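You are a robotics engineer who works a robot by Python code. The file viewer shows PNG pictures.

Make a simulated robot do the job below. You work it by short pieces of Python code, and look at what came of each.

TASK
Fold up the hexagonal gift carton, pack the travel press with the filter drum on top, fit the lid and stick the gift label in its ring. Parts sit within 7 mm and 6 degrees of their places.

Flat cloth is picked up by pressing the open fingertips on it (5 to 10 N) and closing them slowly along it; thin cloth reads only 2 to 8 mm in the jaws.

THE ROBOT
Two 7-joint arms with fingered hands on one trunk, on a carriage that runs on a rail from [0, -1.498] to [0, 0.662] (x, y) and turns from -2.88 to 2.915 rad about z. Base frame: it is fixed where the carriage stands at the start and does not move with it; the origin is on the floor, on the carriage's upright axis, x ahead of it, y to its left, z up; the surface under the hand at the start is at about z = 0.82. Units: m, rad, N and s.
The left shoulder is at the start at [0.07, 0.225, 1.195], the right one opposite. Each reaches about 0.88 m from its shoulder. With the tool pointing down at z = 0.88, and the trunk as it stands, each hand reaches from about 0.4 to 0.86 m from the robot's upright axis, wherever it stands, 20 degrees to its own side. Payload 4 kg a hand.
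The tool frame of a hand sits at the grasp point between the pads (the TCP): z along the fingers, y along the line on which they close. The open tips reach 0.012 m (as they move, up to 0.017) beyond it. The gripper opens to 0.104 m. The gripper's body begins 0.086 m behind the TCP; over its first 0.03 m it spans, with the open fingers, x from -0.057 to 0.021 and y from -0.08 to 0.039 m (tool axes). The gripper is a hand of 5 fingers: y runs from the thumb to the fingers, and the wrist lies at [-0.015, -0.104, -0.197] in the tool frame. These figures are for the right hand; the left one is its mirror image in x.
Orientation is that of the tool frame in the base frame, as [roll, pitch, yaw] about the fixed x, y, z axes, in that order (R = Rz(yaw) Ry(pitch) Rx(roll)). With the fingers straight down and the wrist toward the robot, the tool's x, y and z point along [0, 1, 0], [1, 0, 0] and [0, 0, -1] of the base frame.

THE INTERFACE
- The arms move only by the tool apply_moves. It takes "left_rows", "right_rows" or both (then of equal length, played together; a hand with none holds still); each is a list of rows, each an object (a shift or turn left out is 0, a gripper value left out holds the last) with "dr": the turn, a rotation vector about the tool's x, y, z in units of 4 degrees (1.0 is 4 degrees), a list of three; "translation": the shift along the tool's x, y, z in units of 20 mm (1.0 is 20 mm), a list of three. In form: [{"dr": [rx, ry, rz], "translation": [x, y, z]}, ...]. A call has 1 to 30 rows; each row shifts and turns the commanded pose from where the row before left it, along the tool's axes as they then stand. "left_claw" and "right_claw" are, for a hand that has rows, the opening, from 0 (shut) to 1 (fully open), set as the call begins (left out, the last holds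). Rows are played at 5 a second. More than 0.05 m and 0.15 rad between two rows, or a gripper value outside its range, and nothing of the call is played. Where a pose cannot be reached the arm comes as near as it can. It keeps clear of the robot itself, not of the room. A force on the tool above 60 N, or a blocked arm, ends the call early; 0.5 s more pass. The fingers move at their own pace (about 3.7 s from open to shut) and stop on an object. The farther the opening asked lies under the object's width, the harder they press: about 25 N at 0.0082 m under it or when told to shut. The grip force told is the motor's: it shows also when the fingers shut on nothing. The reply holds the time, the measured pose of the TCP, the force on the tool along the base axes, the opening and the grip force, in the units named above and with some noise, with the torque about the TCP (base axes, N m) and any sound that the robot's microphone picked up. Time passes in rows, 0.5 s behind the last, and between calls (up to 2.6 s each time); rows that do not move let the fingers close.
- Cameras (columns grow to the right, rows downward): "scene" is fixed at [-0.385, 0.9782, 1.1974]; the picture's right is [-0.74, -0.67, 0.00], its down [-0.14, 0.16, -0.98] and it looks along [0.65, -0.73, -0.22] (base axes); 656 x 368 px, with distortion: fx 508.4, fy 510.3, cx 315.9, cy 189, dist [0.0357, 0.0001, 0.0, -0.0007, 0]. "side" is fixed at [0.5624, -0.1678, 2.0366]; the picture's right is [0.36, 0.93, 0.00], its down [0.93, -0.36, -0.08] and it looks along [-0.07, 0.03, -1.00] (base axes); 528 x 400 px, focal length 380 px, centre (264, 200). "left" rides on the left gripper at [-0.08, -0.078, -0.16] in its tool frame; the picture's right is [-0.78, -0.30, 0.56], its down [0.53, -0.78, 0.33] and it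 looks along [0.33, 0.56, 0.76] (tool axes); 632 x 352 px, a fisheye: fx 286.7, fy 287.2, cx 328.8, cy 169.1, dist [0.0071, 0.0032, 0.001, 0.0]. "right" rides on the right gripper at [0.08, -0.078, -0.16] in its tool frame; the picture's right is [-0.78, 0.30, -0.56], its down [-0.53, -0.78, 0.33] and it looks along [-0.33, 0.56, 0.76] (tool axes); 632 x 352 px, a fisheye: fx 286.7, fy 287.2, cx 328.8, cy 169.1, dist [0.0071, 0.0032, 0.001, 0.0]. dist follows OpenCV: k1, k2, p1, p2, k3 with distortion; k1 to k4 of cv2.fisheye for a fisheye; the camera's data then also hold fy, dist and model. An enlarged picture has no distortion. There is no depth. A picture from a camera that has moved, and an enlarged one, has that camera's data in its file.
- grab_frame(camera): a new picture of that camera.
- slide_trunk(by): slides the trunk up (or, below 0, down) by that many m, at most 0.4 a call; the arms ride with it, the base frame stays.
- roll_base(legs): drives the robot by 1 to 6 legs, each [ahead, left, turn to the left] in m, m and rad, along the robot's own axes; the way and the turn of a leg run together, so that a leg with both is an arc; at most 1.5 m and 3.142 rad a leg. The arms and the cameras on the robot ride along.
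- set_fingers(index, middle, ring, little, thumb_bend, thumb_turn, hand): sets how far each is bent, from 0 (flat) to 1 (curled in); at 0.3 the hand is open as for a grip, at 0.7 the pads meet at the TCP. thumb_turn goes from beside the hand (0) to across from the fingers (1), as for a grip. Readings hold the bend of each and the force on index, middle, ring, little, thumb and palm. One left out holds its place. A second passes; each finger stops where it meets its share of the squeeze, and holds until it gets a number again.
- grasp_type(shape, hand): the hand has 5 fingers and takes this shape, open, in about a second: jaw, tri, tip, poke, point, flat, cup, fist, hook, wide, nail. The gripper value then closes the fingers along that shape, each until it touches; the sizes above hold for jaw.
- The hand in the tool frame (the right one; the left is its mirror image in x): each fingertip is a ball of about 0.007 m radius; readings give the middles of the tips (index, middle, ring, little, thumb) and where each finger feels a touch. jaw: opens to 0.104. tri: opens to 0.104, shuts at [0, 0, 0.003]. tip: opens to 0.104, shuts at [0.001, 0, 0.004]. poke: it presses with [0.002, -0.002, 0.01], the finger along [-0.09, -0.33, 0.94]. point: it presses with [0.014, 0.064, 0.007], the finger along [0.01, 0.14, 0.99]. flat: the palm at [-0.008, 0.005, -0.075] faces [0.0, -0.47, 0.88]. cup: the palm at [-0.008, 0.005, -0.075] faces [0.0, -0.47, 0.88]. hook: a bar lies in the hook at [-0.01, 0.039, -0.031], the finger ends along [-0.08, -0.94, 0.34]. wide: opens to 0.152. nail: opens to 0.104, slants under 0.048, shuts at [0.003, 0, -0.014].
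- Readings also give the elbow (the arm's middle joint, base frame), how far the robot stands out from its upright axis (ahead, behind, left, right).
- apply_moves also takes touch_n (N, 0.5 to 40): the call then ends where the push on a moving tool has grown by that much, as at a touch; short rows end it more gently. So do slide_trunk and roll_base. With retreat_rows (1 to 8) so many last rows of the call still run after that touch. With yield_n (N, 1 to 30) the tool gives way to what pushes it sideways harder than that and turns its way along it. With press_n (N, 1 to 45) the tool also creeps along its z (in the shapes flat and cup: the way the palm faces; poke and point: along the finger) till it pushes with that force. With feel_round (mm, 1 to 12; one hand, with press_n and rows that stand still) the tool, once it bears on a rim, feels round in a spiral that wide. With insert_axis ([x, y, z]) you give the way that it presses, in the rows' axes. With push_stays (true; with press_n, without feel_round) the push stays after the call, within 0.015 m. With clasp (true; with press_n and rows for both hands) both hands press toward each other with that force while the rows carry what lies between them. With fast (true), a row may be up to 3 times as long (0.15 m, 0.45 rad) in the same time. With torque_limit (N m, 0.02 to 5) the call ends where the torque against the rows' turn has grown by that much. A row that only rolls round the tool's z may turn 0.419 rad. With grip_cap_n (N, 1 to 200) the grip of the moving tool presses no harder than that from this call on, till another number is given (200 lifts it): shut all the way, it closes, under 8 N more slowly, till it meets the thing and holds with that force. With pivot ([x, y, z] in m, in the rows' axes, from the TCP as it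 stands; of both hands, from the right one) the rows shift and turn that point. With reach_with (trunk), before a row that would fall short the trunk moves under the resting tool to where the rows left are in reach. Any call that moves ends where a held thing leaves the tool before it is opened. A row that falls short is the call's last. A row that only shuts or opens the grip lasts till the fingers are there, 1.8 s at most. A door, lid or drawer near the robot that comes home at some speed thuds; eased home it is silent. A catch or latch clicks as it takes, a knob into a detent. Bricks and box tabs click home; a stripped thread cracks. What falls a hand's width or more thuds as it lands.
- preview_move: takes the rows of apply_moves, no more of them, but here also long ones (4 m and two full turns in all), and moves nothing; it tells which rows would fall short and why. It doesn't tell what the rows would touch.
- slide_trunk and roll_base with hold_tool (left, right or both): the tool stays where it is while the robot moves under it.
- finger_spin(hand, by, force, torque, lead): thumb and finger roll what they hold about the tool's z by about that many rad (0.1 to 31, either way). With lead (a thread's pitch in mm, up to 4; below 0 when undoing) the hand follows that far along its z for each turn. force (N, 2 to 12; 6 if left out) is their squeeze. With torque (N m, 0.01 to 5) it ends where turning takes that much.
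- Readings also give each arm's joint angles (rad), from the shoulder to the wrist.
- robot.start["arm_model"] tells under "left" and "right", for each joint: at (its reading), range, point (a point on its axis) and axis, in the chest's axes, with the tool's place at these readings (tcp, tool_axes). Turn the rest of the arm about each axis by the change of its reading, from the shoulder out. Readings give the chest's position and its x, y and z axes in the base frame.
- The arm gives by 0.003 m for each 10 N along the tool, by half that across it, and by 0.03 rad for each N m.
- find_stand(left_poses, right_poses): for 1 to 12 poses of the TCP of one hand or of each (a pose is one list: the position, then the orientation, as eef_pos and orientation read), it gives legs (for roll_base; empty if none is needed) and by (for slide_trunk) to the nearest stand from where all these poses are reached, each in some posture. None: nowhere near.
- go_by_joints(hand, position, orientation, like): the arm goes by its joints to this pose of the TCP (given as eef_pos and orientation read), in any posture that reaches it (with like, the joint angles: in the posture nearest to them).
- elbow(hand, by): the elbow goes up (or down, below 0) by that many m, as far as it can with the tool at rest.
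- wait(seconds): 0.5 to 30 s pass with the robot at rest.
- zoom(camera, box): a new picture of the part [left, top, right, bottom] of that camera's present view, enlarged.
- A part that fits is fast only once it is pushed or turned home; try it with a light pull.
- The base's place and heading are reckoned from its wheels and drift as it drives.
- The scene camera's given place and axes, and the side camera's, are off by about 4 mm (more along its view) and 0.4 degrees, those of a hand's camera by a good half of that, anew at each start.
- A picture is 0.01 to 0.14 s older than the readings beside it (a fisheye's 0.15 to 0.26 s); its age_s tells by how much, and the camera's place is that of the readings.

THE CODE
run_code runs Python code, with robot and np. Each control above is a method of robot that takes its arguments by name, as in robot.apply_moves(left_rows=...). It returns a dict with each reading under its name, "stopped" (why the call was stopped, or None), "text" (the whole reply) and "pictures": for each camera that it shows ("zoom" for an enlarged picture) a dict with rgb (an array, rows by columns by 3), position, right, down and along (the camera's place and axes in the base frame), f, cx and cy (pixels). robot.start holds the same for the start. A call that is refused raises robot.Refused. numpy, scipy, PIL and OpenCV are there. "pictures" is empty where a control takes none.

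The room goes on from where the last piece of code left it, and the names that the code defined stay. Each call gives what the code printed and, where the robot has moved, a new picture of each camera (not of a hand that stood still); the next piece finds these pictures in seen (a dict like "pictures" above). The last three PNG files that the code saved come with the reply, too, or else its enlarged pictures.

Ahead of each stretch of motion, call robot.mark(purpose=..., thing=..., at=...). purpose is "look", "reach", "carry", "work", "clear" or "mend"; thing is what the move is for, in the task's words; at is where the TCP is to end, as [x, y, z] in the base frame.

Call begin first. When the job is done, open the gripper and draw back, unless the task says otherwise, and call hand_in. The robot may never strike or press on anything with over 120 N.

Request:
begin()

```text
The code runs in /workdir/runs/start0.
time_s: 0.0
left_eef_pos: [0.6238, -0.0549, 1.146]
left_orientation: [3.142, 0.001, 1.57]
left_contact_force: [-0.2, 0.1, 0.6]
left_torque: [0.03, 0.03, 0.02]
left_opening: 0.1036
left_finger_force: 0.1
left_shape: jaw
left_bend: [0.3, 0.3, 0.3, 0.3, 0.3, 0.97]
left_finger forces: [0.1, 0.0, 0.0, 0.1, 0.0, 0.1]
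left_fingertips: [[-0.0054, 0.0586, 0.0029], [0.0118, 0.0586, 0.0046], [0.0281, 0.0599, -0.0001], [0.0435, 0.0571, -0.0188], [-0.0001, -0.059, 0.0024]]
left_joint angles: [1.552, 0.051, -1.07, 1.344, 0.805, -1.777, 1.035]
left_elbow: [0.4103, 0.2222, 1.1966]
right_eef_pos: [0.3012, -0.4469, 1.1333]
right_orientation: [-3.142, 0.0, 1.571]
right_contact_force: [-0.7, -0.2, -0.3]
right_torque: [0.0, -0.02, -0.02]
right_opening: 0.1037
right_finger_force: 0.1
right_shape: jaw
right_bend: [0.3, 0.3, 0.3, 0.3, 0.3, 0.97]
right_finger forces: [0.1, 0.0, 0.1, 0.1, 0.1, 0.0]
right_fingertips: [[0.0063, 0.0567, 0.0031], [-0.0103, 0.059, 0.0034], [-0.0285, 0.0591, 0.0001], [-0.0424, 0.0573, -0.0196], [0.0002, -0.0588, 0.0011]]
right_joint angles: [-0.258, 1.101, 1.236, 2.32, 1.543, -1.965, 0.323]
right_elbow: [0.0426, -0.5389, 1.0626]
trunk travel left (down, up): [-0.69, 0.25]
robot x, y, heading: [-0.002, -0.0006, -0.001]
stands out: [0.699, 0.228, 0.882, 1.718]
chest position: [-0.0001, 0.0001, 1.1936]
chest axes: [[1.0, 0.0, 0.0], [0.0, 1.0, 0.0], [0.0, 0.0, 1.0]]
at 0 s; pictures: scene, right, left, side
```

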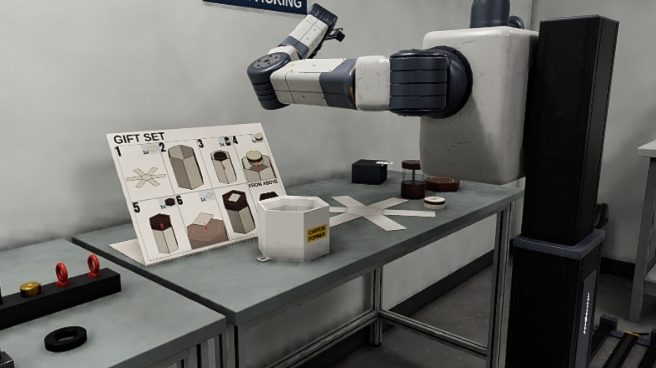

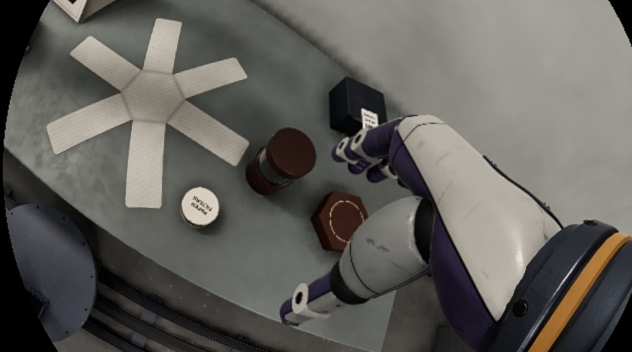

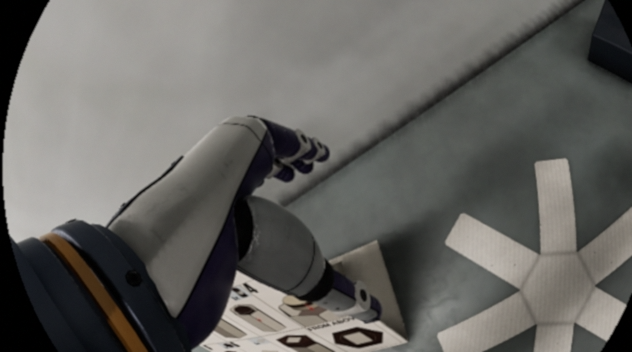

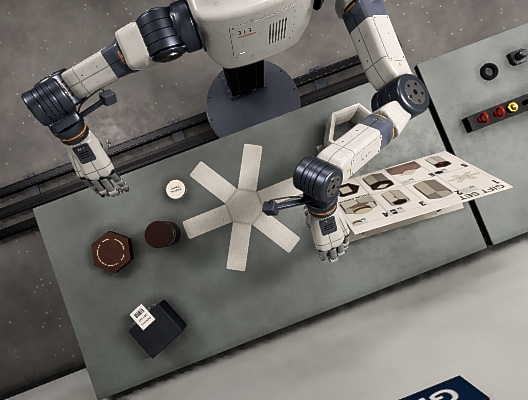

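```python
from PIL import Image
import json
def save(p,name):
    Image.fromarray(p['rgb']).save(name)
r=robot.zoom(camera='scene',box=[100,115,300,270]); save(r['pictures']['zoom'],'a.png'); print(r['text']); print({k:v for k,v in r['pictures']['zoom'].items() if k!='rgb'}, r['pictures']['zoom']['rgb'].shape)
r=robot.zoom(camera='scene',box=[240,140,480,275]); save(r['pictures']['zoom'],'b.png')
r=robot.zoom(camera='side',box=[60,130,330,380]); save(r['pictures']['zoom'],'c.png')
print(robot.start.keys())
print(robot.start['arm_model'])
```

```text
2.42 times; it has an f, cx and cy of its own
{'position': array([-0.385 ,  0.9782,  1.1974]), 'right': array([-0.7445, -0.6676,  0.    ]), 'down': array([-0.1446,  0.1612, -0.9763]), 'along': array([ 0.6517, -0.7269, -0.2165]), 'f': 1229.2, 'cx': 606.1, 'cy': 178.0, 'age_s': 0.043} (373, 656, 3)
dict_keys(['stopped', 'text', 'time_s', 'left_eef_pos', 'left_orientation', 'left_contact_force', 'left_torque', 'left_opening', 'left_finger_force', 'left_shape', 'left_bend', 'left_finger forces', 'left_fingertips', 'left_joint angles', 'left_elbow', 'right_eef_pos', 'right_orientation', 'right_contact_force', 'right_torque', 'right_opening', 'right_finger_force', 'right_shape', 'right_bend', 'right_finger forces', 'right_fingertips', 'right_joint angles', 'right_elbow', 'trunk travel left (down, up)', 'robot x, y, heading', 'stands out', 'chest position', 'chest axes', 'pictures', 'arm_model'])
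{'left': {'at': [1.55212, 0.05044, -1.06936, 1.34443, 0.80442, -1.77622, 1.03568], 'range': [[-1.15192, 2.96706], [-0.40143, 2.56563], [-2.56563, 2.56563], [0.03491, 2.51327], [-2.86234, 2.86234], [-2.00713, 2.00713], [-3.00197, 3.00197]], 'point': [[0.07, 0.155, 0.0], [0.07, 0.225, 0.0], [0.1718, 0.2301, -0.0019], [0.4105, 0.2246, 0.0033], [0.458, 0.1433, 0.0482], [0.518, -0.04, 0.149], [0.5511, -0.04, 0.1051]], 'axis': [[0.0, -1.0, 0.0], [0.0186, 0.0, 0.9998], [-0.9986, -0.0503, 0.0186], [0.0078, -0.4801, -0.8772], [-0.2758, 0.8421, -0.4634], [-0.6871, -0.5099, -0.5177], [-0.6018, 0.0002, 0.7986]], 'slides': [False, False, False, False, False, False, False], 'tcp': [0.6225, -0.055, -0.0482], 'tool_axes': [[0.0002, 1.0, -0.0001], [1.0, -0.0002, 0.0], [0.0, -0.0001, -1.0]]}, 'right': {'at': [-0.25761, 1.1006, 1.23657, 2.31919, 1.54252, -1.96472, 0.32289], 'range': [[-1.15192, 2.96706], [-0.40143, 2.56563], [-2.56563, 2.56563], [0.03491, 2.51327], [-2.86234, 2.86234], [-2.00713, 2.00713], [-3.00197, 3.00197]], 'point': [[0.07, -0.155, 0.0], [0.07, -0.225, 0.0], [0.0582, -0.3159, -0.0447], [0.0414, -0.5367, -0.1344], [0.0949, -0.5256, -0.0455], [0.1968, -0.4618, 0.1359], [0.2299, -0.4618, 0.092]], 'axis': [[0.0, -1.0, 0.0], [-0.967, 0.0, 0.2548], [-0.1154, -0.8915, -0.4381], [-0.839, -0.1487, 0.5235], [0.4683, 0.293, 0.8336], [0.2534, -0.9483, 0.1909], [0.6019, 0.0001, -0.7986]], 'slides': [False, False, False, False, False, False, False], 'tcp': [0.3012, -0.4468, -0.0613], 'tool_axes': [[-0.0001, 1.0, 0.0001], [1.0, 0.0001, 0.0001], [0.0001, 0.0001, -1.0]]}}
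at 0 s; pictures: a.png, b.png, c.png
```

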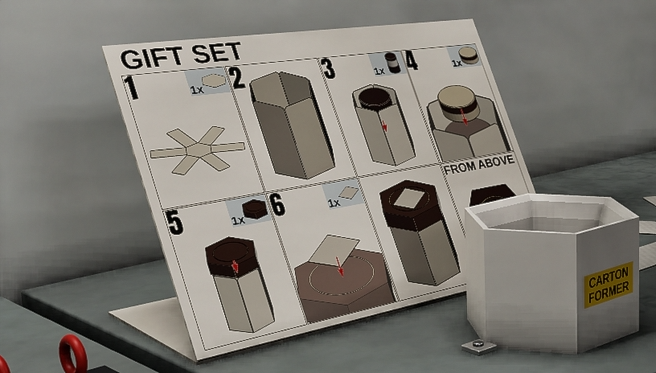

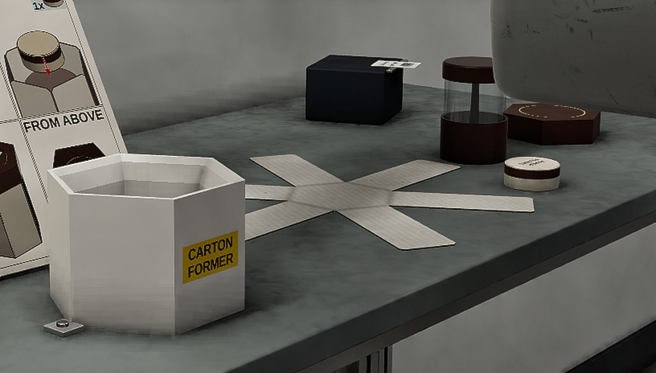

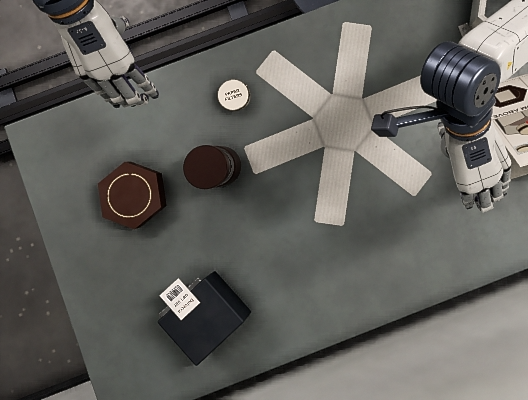

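```python
def Z(cam,box,name=None,scale=1):
    r=robot.zoom(camera=cam,box=box); p=r['pictures']['zoom']
    if name:
        im=Image.fromarray(p['rgb'])
        if scale!=1: im=im.resize((int(im.width*scale),int(im.height*scale)),Image.LANCZOS)
        im.save(name)
    return p
p=Z('scene',[130,125,240,190],'a.png',1.5)
p=Z('scene',[175,170,285,240],'b.png',1.5)
p=Z('side',[310,80,510,250],'c.png',2)
```

```text
at 0 s; pictures: a.png, b.png, c.png
```

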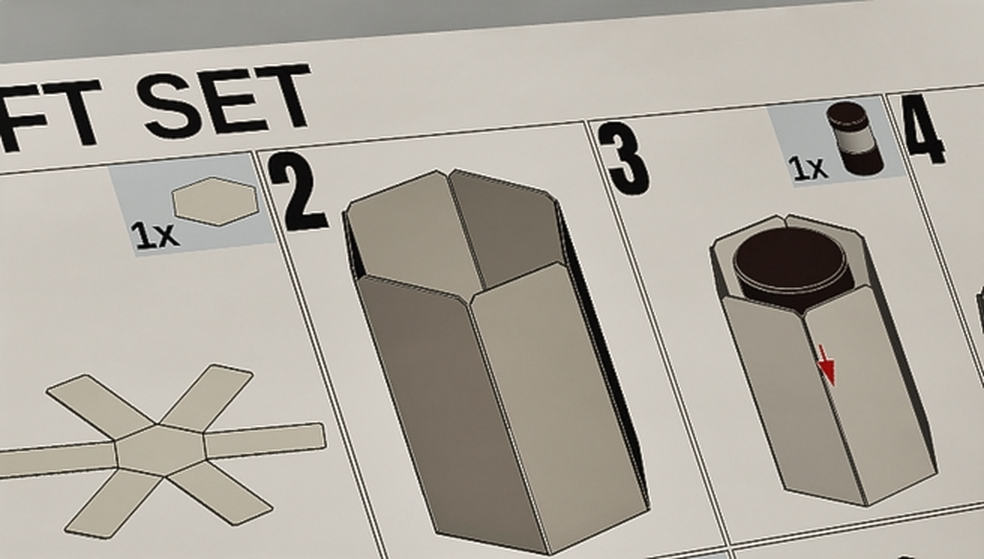

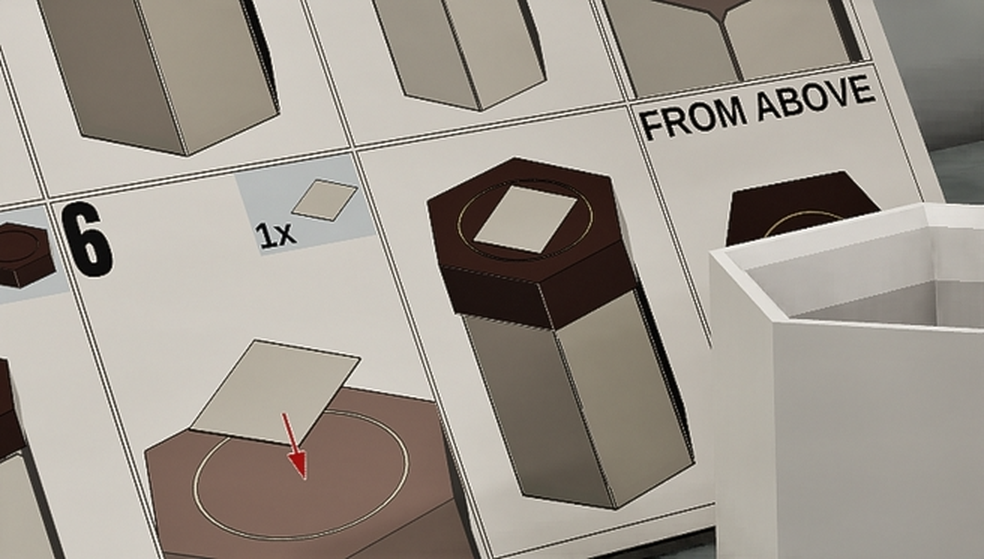

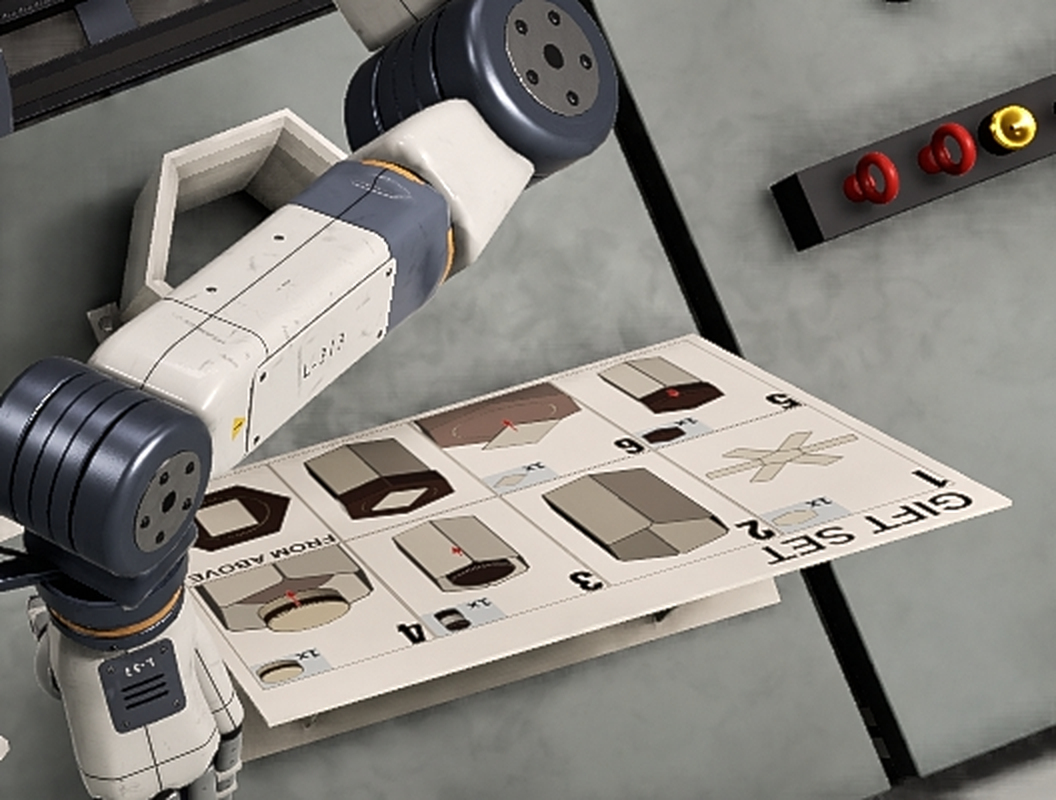

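```python
p=Z('scene',[245,185,355,275],'a.png',1.5)
p=Z('scene',[345,145,465,215],'b.png',1.5)
p=Z('side',[110,285,200,365],'c.png',2)
```

```text
at 0 s; pictures: a.png, b.png, c.png
```

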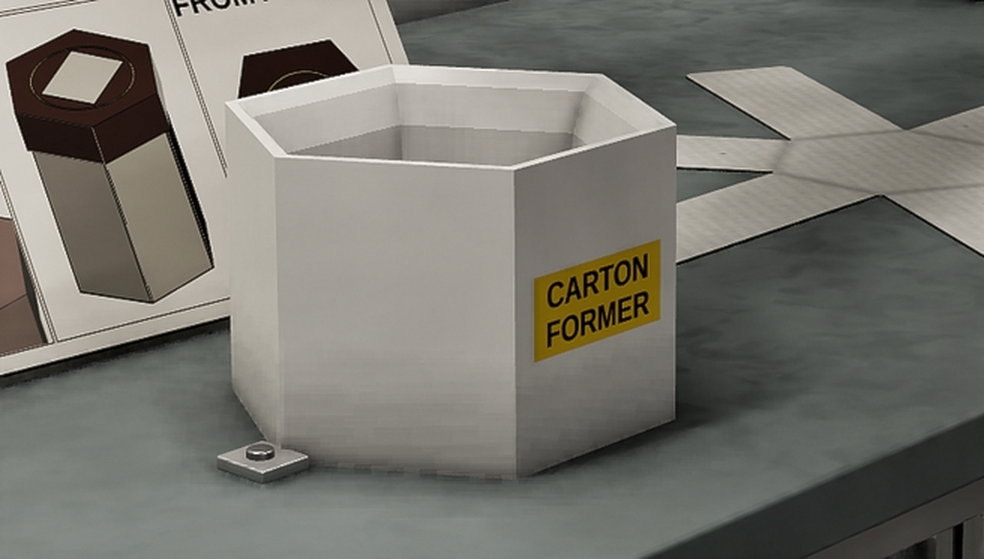

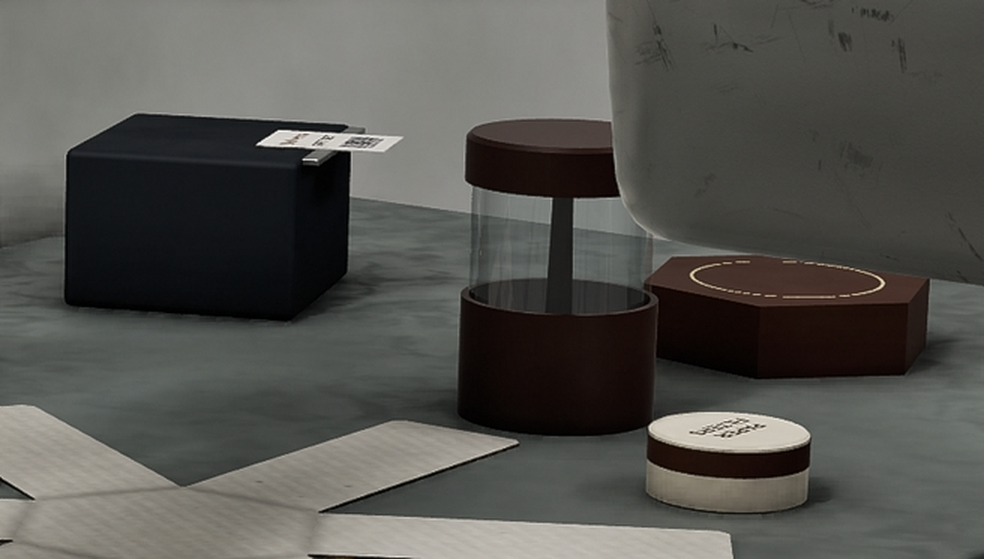

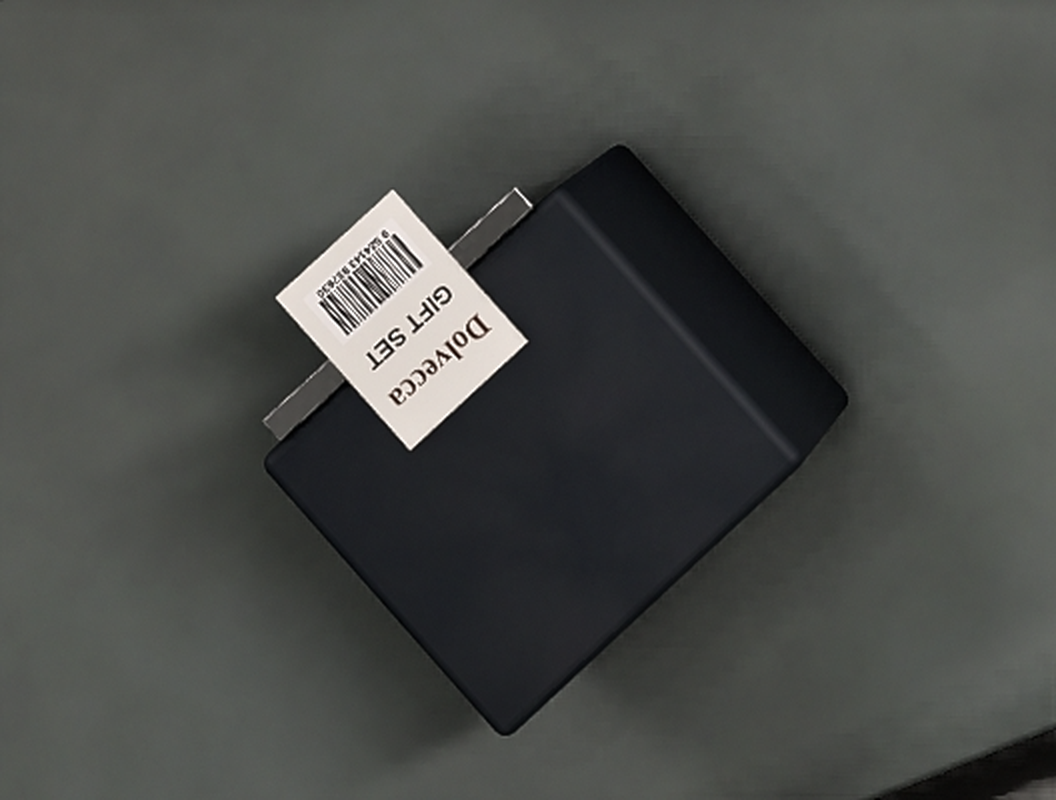

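```python
import cv2
from scipy.spatial.transform import Rotation as Rot
from scipy.optimize import least_squares
def ray(p,u,v):
    f=p['f']; fy=p.get('fy',f)
    x=(u-p['cx'])/f; y=(v-p['cy'])/fy
    if 'dist' in p:
        K=np.array([[f,0,p['cx']],[0,fy,p['cy']],[0,0,1.]])
        pt=np.array([[[u,v]]],float)
        if 'fish' in str(p.get('model','')):
            x,y=cv2.fisheye.undistortPoints(pt,K,np.array(p['dist'],float))[0,0]
        else:
            x,y=cv2.undistortPoints(pt,K,np.array(p['dist'],float))[0,0]
    d=np.array(p['along'])+x*np.array(p['right'])+y*np.array(p['down'])
    return np.array(p['position'],float), d/np.linalg.norm(d)
def onz(p,u,v,z):
    o,d=ray(p,u,v); return o+d*(z-o[2])/d[2]
def proj(p,P):
    P=np.atleast_2d(P)-np.array(p['position'])
    c=np.stack([P@np.array(p['right']),P@np.array(p['down']),P@np.array(p['along'])],1)
    f=p['f']; fy=p.get('fy',f)
    K=np.array([[f,0,p['cx']],[0,fy,p['cy']],[0,0,1.]])
    if 'dist' in p:
        if 'fish' in str(p.get('model','')):
            return cv2.fisheye.projectPoints(c[None].astype(float),np.zeros(3),np.zeros(3),K,np.array(p['dist'],float))[0][0]
        return cv2.projectPoints(c.astype(float),np.zeros(3),np.zeros(3),K,np.array(p['dist'],float))[0][:,0]
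    return np.stack([f*c[:,0]/c[:,2]+p['cx'],fy*c[:,1]/c[:,2]+p['cy']],1)
def tri(obs):
    A=np.zeros((3,3));b=np.zeros(3);rs=[]
    for p,u,v in obs:
        o,d=ray(p,u,v);M=np.eye(3)-np.outer(d,d);A+=M;b+=M@o;rs.append((o,M))
    X=np.linalg.solve(A,b)
    return X,[float(np.linalg.norm(M@(X-o))) for o,M in rs]
np.set_printoptions(precision=4,suppress=True,linewidth=160)
for k,p in robot.start['pictures'].items(): print(k,{a:b for a,b in p.items() if a!='rgb'})
pS_blank=Z('side',[170,135,320,280],'a.png',2)
pR_blank=Z('right',[30,5,270,220],'b.png',2)
pL_blank=Z('left',[420,140,632,352],'c.png',2)
for p in (pS_blank,pR_blank,pL_blank): print({a:b for a,b in p.items() if a!='rgb'},p['rgb'].shape)
```

```text
scene {'position': array([-0.385 ,  0.9782,  1.1974]), 'right': array([-0.7445, -0.6676,  0.    ]), 'down': array([-0.1446,  0.1612, -0.9763]), 'along': array([ 0.6517, -0.7269, -0.2165]), 'f': 508.4, 'cx': 315.9, 'cy': 189.0, 'fy': 510.3, 'dist': array([ 0.0357,  0.0001,  0.    , -0.0007,  0.    ]), 'model': 'radial', 'age_s': 0.043}
right {'position': array([ 0.2234, -0.3666,  1.2924]), 'right': array([ 0.2969, -0.7761,  0.5563]), 'down': array([-0.7761, -0.5356, -0.3331]), 'along': array([ 0.5565, -0.3328, -0.7613]), 'f': 286.7, 'cx': 328.8, 'cy': 169.1, 'fy': 287.2, 'dist': array([0.0071, 0.0032, 0.001 , 0.    ]), 'model': 'fisheye', 'age_s': 0.162}
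left {'position': array([ 0.5454, -0.136 ,  1.3063]), 'right': array([-0.2969, -0.7763, -0.556 ]), 'down': array([-0.7768,  0.5351, -0.3323]), 'along': array([ 0.5554,  0.3332, -0.7619]), 'f': 286.7, 'cx': 328.8, 'cy': 169.1, 'fy': 287.2, 'dist': array([0.0071, 0.0032, 0.001 , 0.    ]), 'model': 'fisheye', 'age_s': 0.233}
side {'position': array([ 0.5624, -0.1678,  2.0366]), 'right': array([0.3562, 0.9344, 0.    ]), 'down': array([ 0.9317, -0.3551, -0.0763]), 'along': array([-0.0713,  0.0272, -0.9971]), 'f': 380.4, 'cx': 264.0, 'cy': 200.0, 'age_s': 0.032}
{'position': array([ 0.5624, -0.1678,  2.0366]), 'right': array([0.3562, 0.9344, 0.    ]), 'down': array([ 0.9317, -0.3551, -0.0763]), 'along': array([-0.0713,  0.0272, -0.9971]), 'f': 1049.4, 'cx': 316.4, 'cy': 179.3, 'age_s': 0.032} (400, 528, 3)
{'position': array([ 0.2234, -0.3666,  1.2924]), 'right': array([ 0.2969, -0.7761,  0.5563]), 'down': array([-0.7761, -0.5356, -0.3331]), 'along': array([ 0.5565, -0.3328, -0.7613]), 'f': 259.8, 'cx': 557.0, 'cy': 557.0, 'age_s': 0.162} (632, 632, 3)
{'position': array([ 0.5454, -0.136 ,  1.3063]), 'right': array([-0.2969, -0.7763, -0.556 ]), 'down': array([-0.7768,  0.5351, -0.3323]), 'along': array([ 0.5554,  0.3332, -0.7619]), 'f': 273.5, 'cx': 45.2, 'cy': 45.2, 'age_s': 0.233} (632, 632, 3)
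at 0 s; pictures: a.png, b.png, c.png
```

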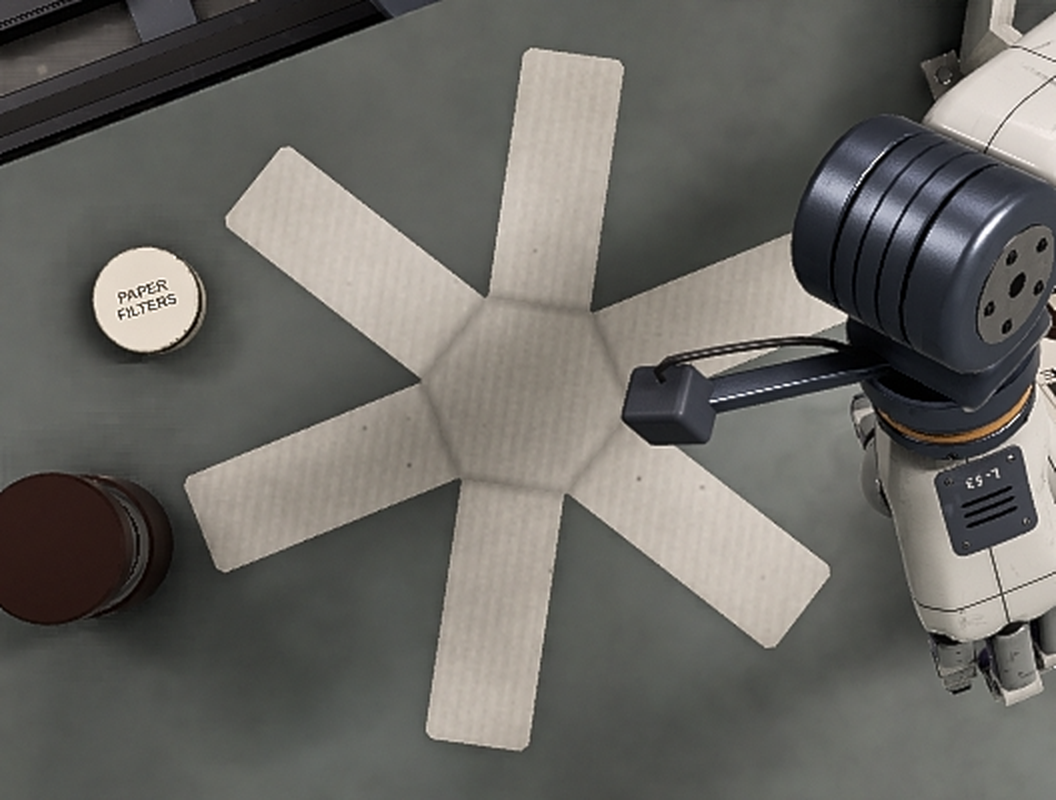

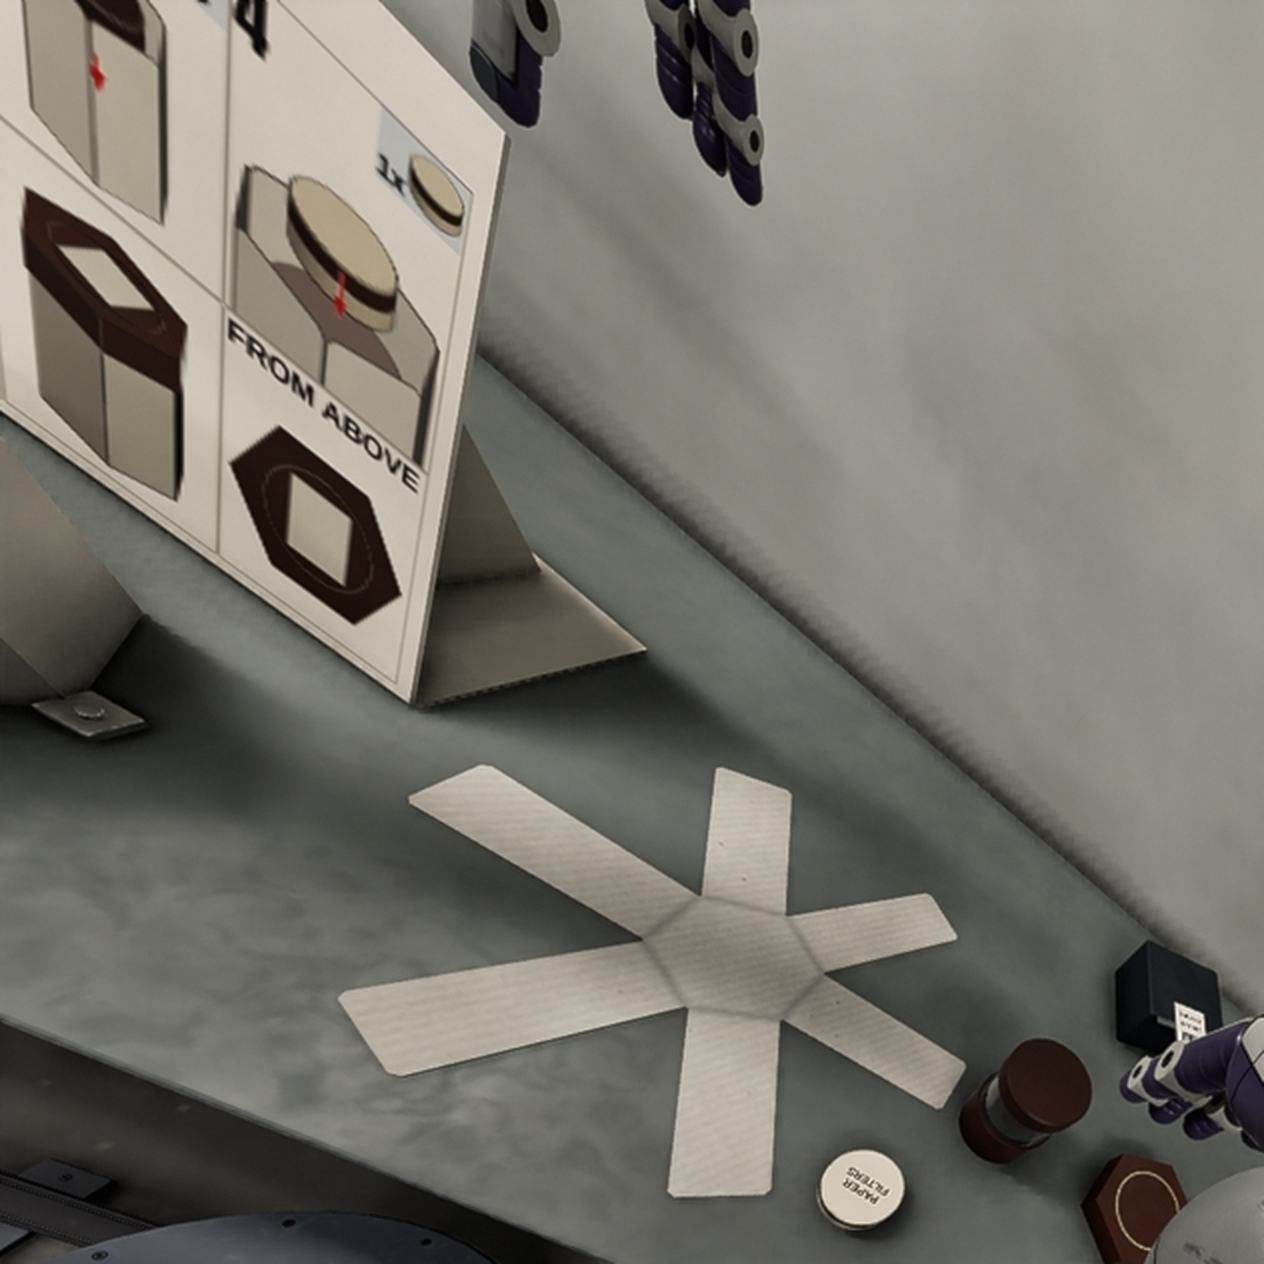

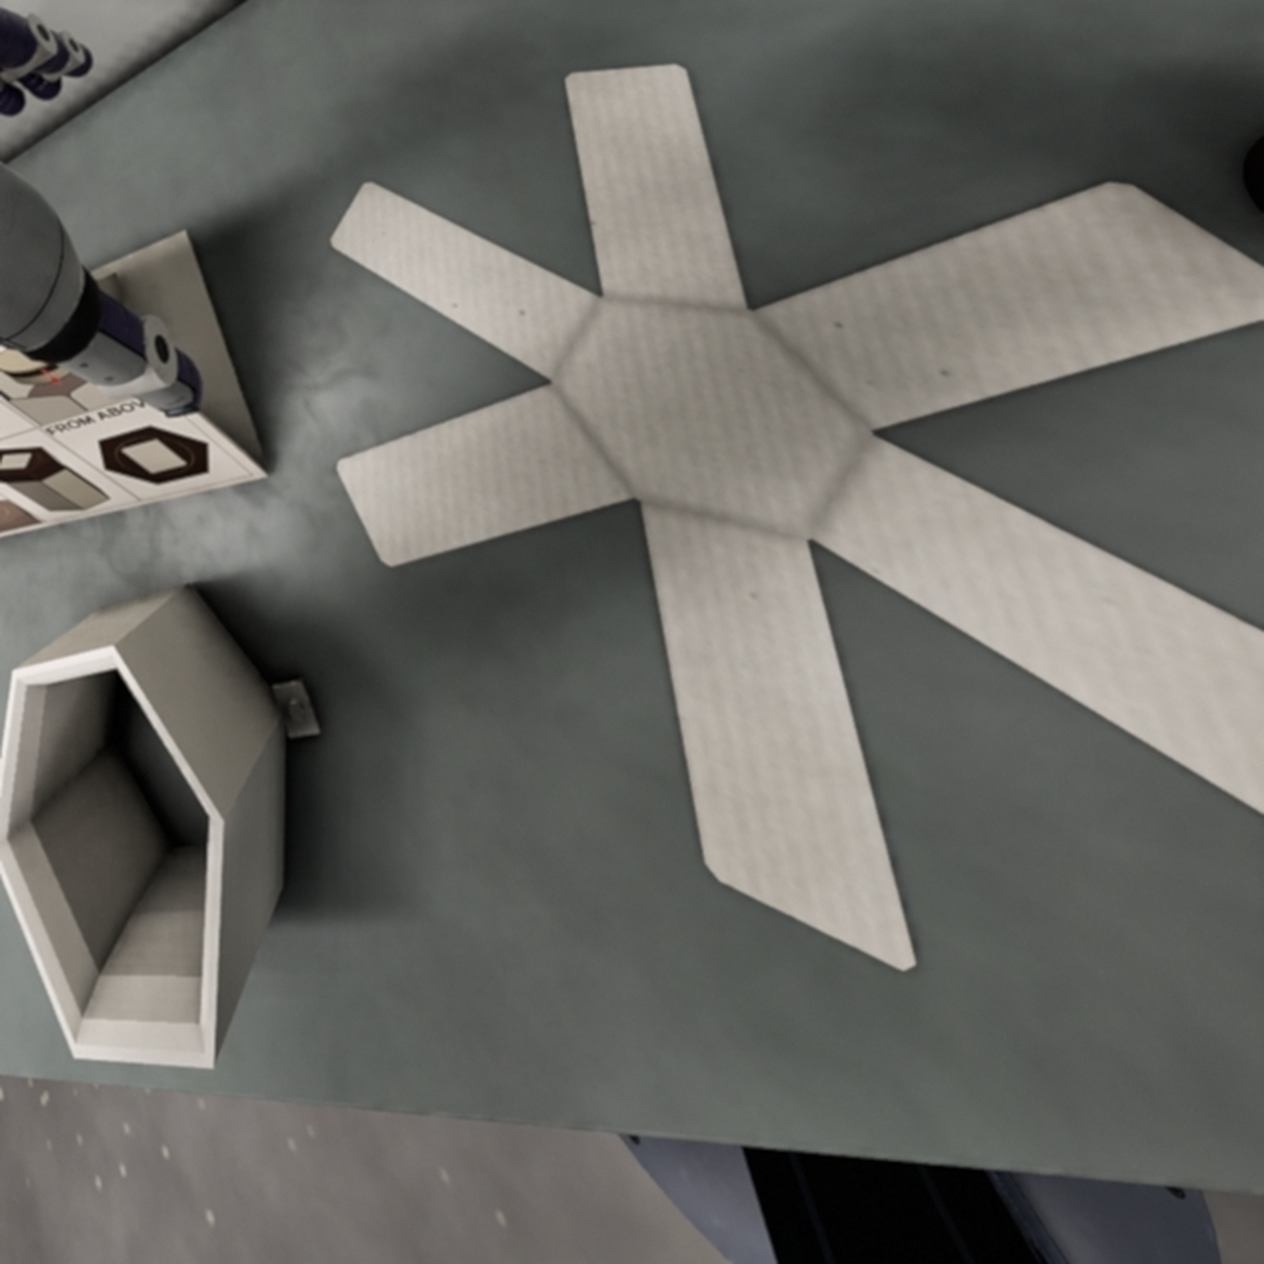

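```python
S=dict(A=(488,297),B=(592,312),D=(565,493),E=(461,478),F=(421,381))
Rr=dict(F=(781,1020),A=(688,1007),B=(642,939),C=(702,896),D=(787,917),E=(825,973))
L=dict(E=(749,309),F=(873,432),A=(809,540),B=(639,498),C=(551,382),D=(602,296))
for k in 'ABCDEF':
    obs=[(pR_blank,Rr[k][0]/2,Rr[k][1]/2),(pL_blank,L[k][0]/2,L[k][1]/2)]
    if k in S: obs.append((pS_blank,S[k][0]/2,S[k][1]/2))
    print(k,tri(obs),[onz(*o,0.821) for o in obs])
pC_former=Z('scene',[245,185,355,275],'a.png',2)
pL_former=Z('left',[340,300,440,352],'b.png',2)
pS_former=Z('side',[315,90,395,160],'c.png',2)
```

```text
A (array([ 0.4148, -0.201 ,  0.8288]), [0.0014272051892391864, 0.0031830600104661884, 0.002032718136920472]) [array([ 0.4175, -0.1968,  0.821 ]), array([ 0.4153, -0.2038,  0.821 ]), array([ 0.4118, -0.2006,  0.821 ])]
B (array([ 0.4443, -0.1476,  0.8297]), [0.0027159647158028315, 0.004214091117668205, 0.0018729306058020358]) [array([ 0.4472, -0.141 ,  0.821 ]), array([ 0.4459, -0.1504,  0.821 ]), array([ 0.4416, -0.1471,  0.821 ])]
C (array([ 0.5073, -0.1464,  0.8278]), [0.001956601267781079, 0.001956601267781117]) [array([ 0.5103, -0.1416,  0.821 ]), array([ 0.5079, -0.1481,  0.821 ])]
D (array([ 0.537 , -0.1992,  0.8291]), [0.001824829073265743, 0.004030913250862367, 0.0024919171718047204]) [array([ 0.5411, -0.195 ,  0.821 ]), array([ 0.5405, -0.2021,  0.821 ]), array([ 0.5343, -0.199 ,  0.821 ])]
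E (array([ 0.5079, -0.2523,  0.8305]), [0.0010860295674995602, 0.0036835105724173675, 0.0027385814304539497]) [array([ 0.5129, -0.2492,  0.821 ]), array([ 0.5105, -0.2563,  0.821 ]), array([ 0.5048, -0.2521,  0.821 ])]
F (array([ 0.4465, -0.2538,  0.829 ]), [0.002132036607687342, 0.003633679374066981, 0.0018923976018700498]) [array([ 0.4492, -0.25  ,  0.821 ]), array([ 0.4479, -0.2579,  0.821 ]), array([ 0.4439, -0.2541,  0.821 ])]
at 0 s; pictures: a.png, b.png, c.png
```

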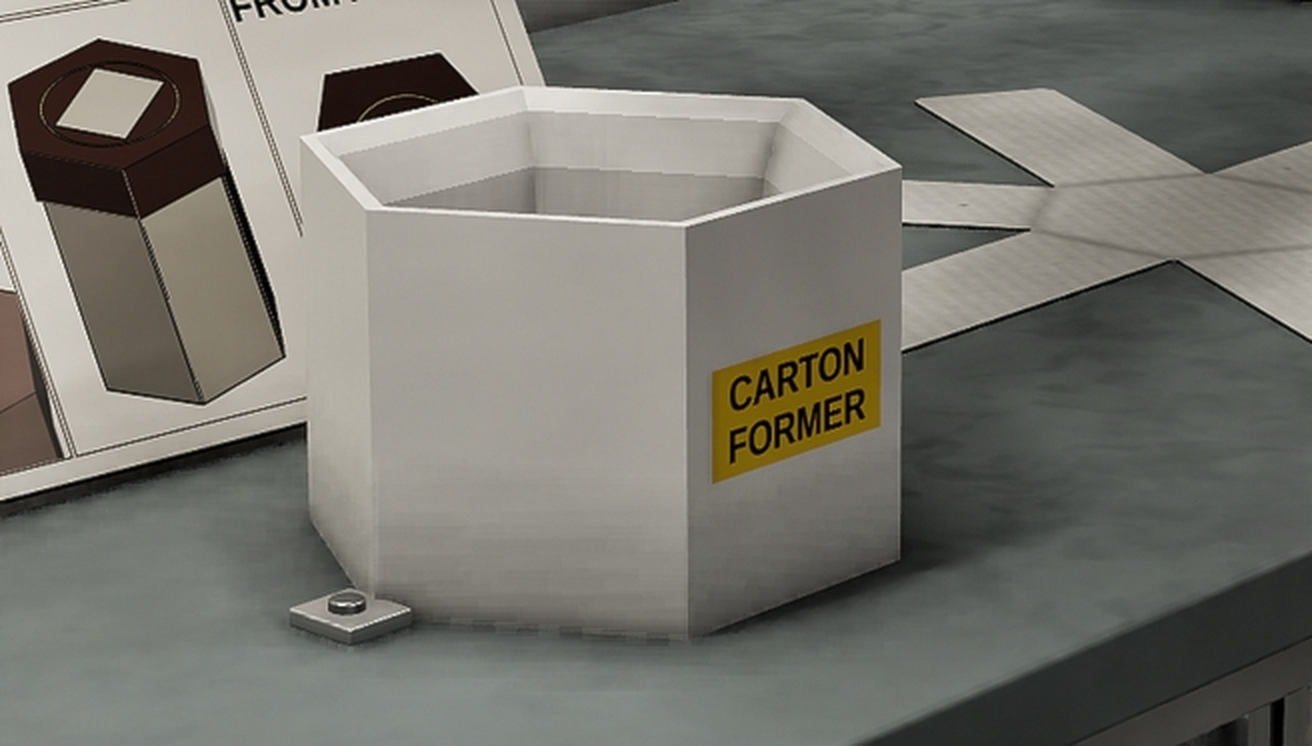

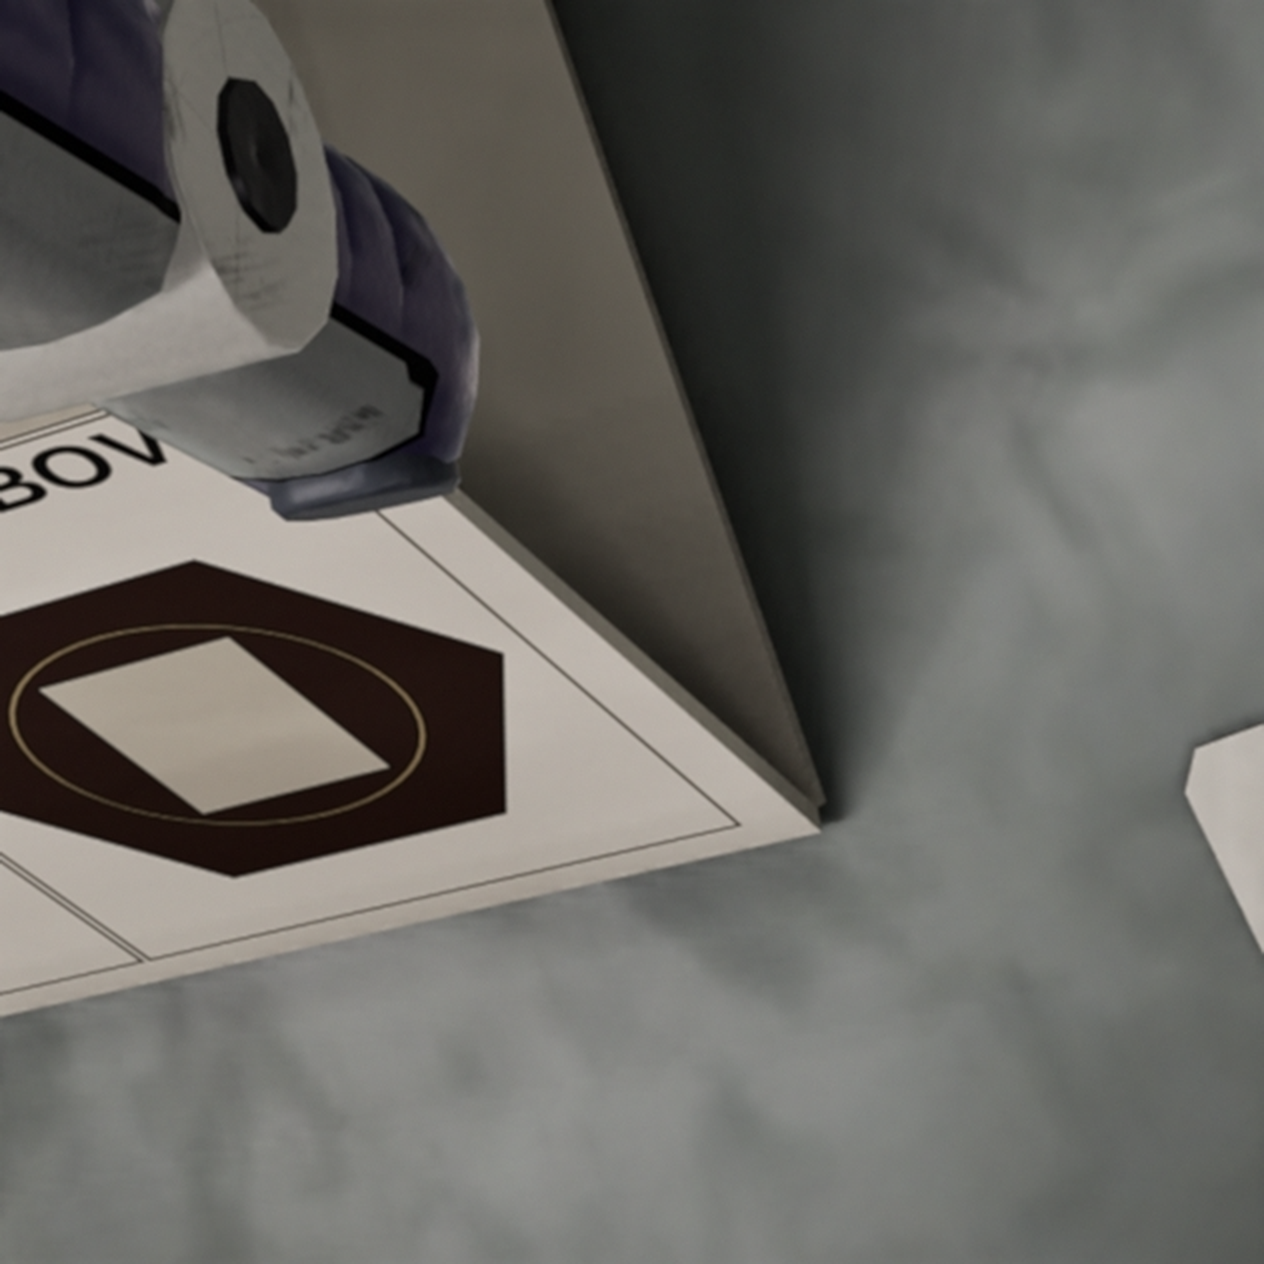

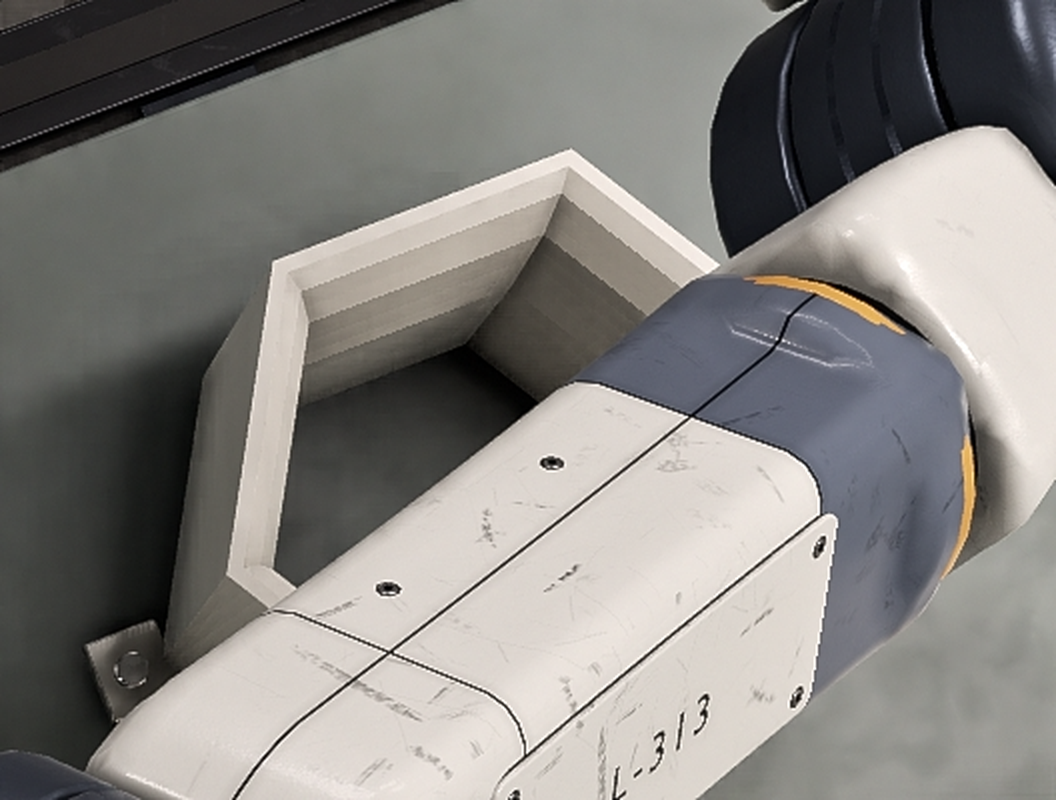

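```python
pC_blank=Z('scene',[328,188,440,238],'a.png',2)
pC_edge=Z('scene',[375,215,415,237],'b.png',2)
pS_parts=Z('side',[80,172,200,282],'c.png',2)
print(pC_edge['f'],pC_blank['f'])
```

```text
7883.6 2982.6
at 0 s; pictures: a.png, b.png, c.png
```

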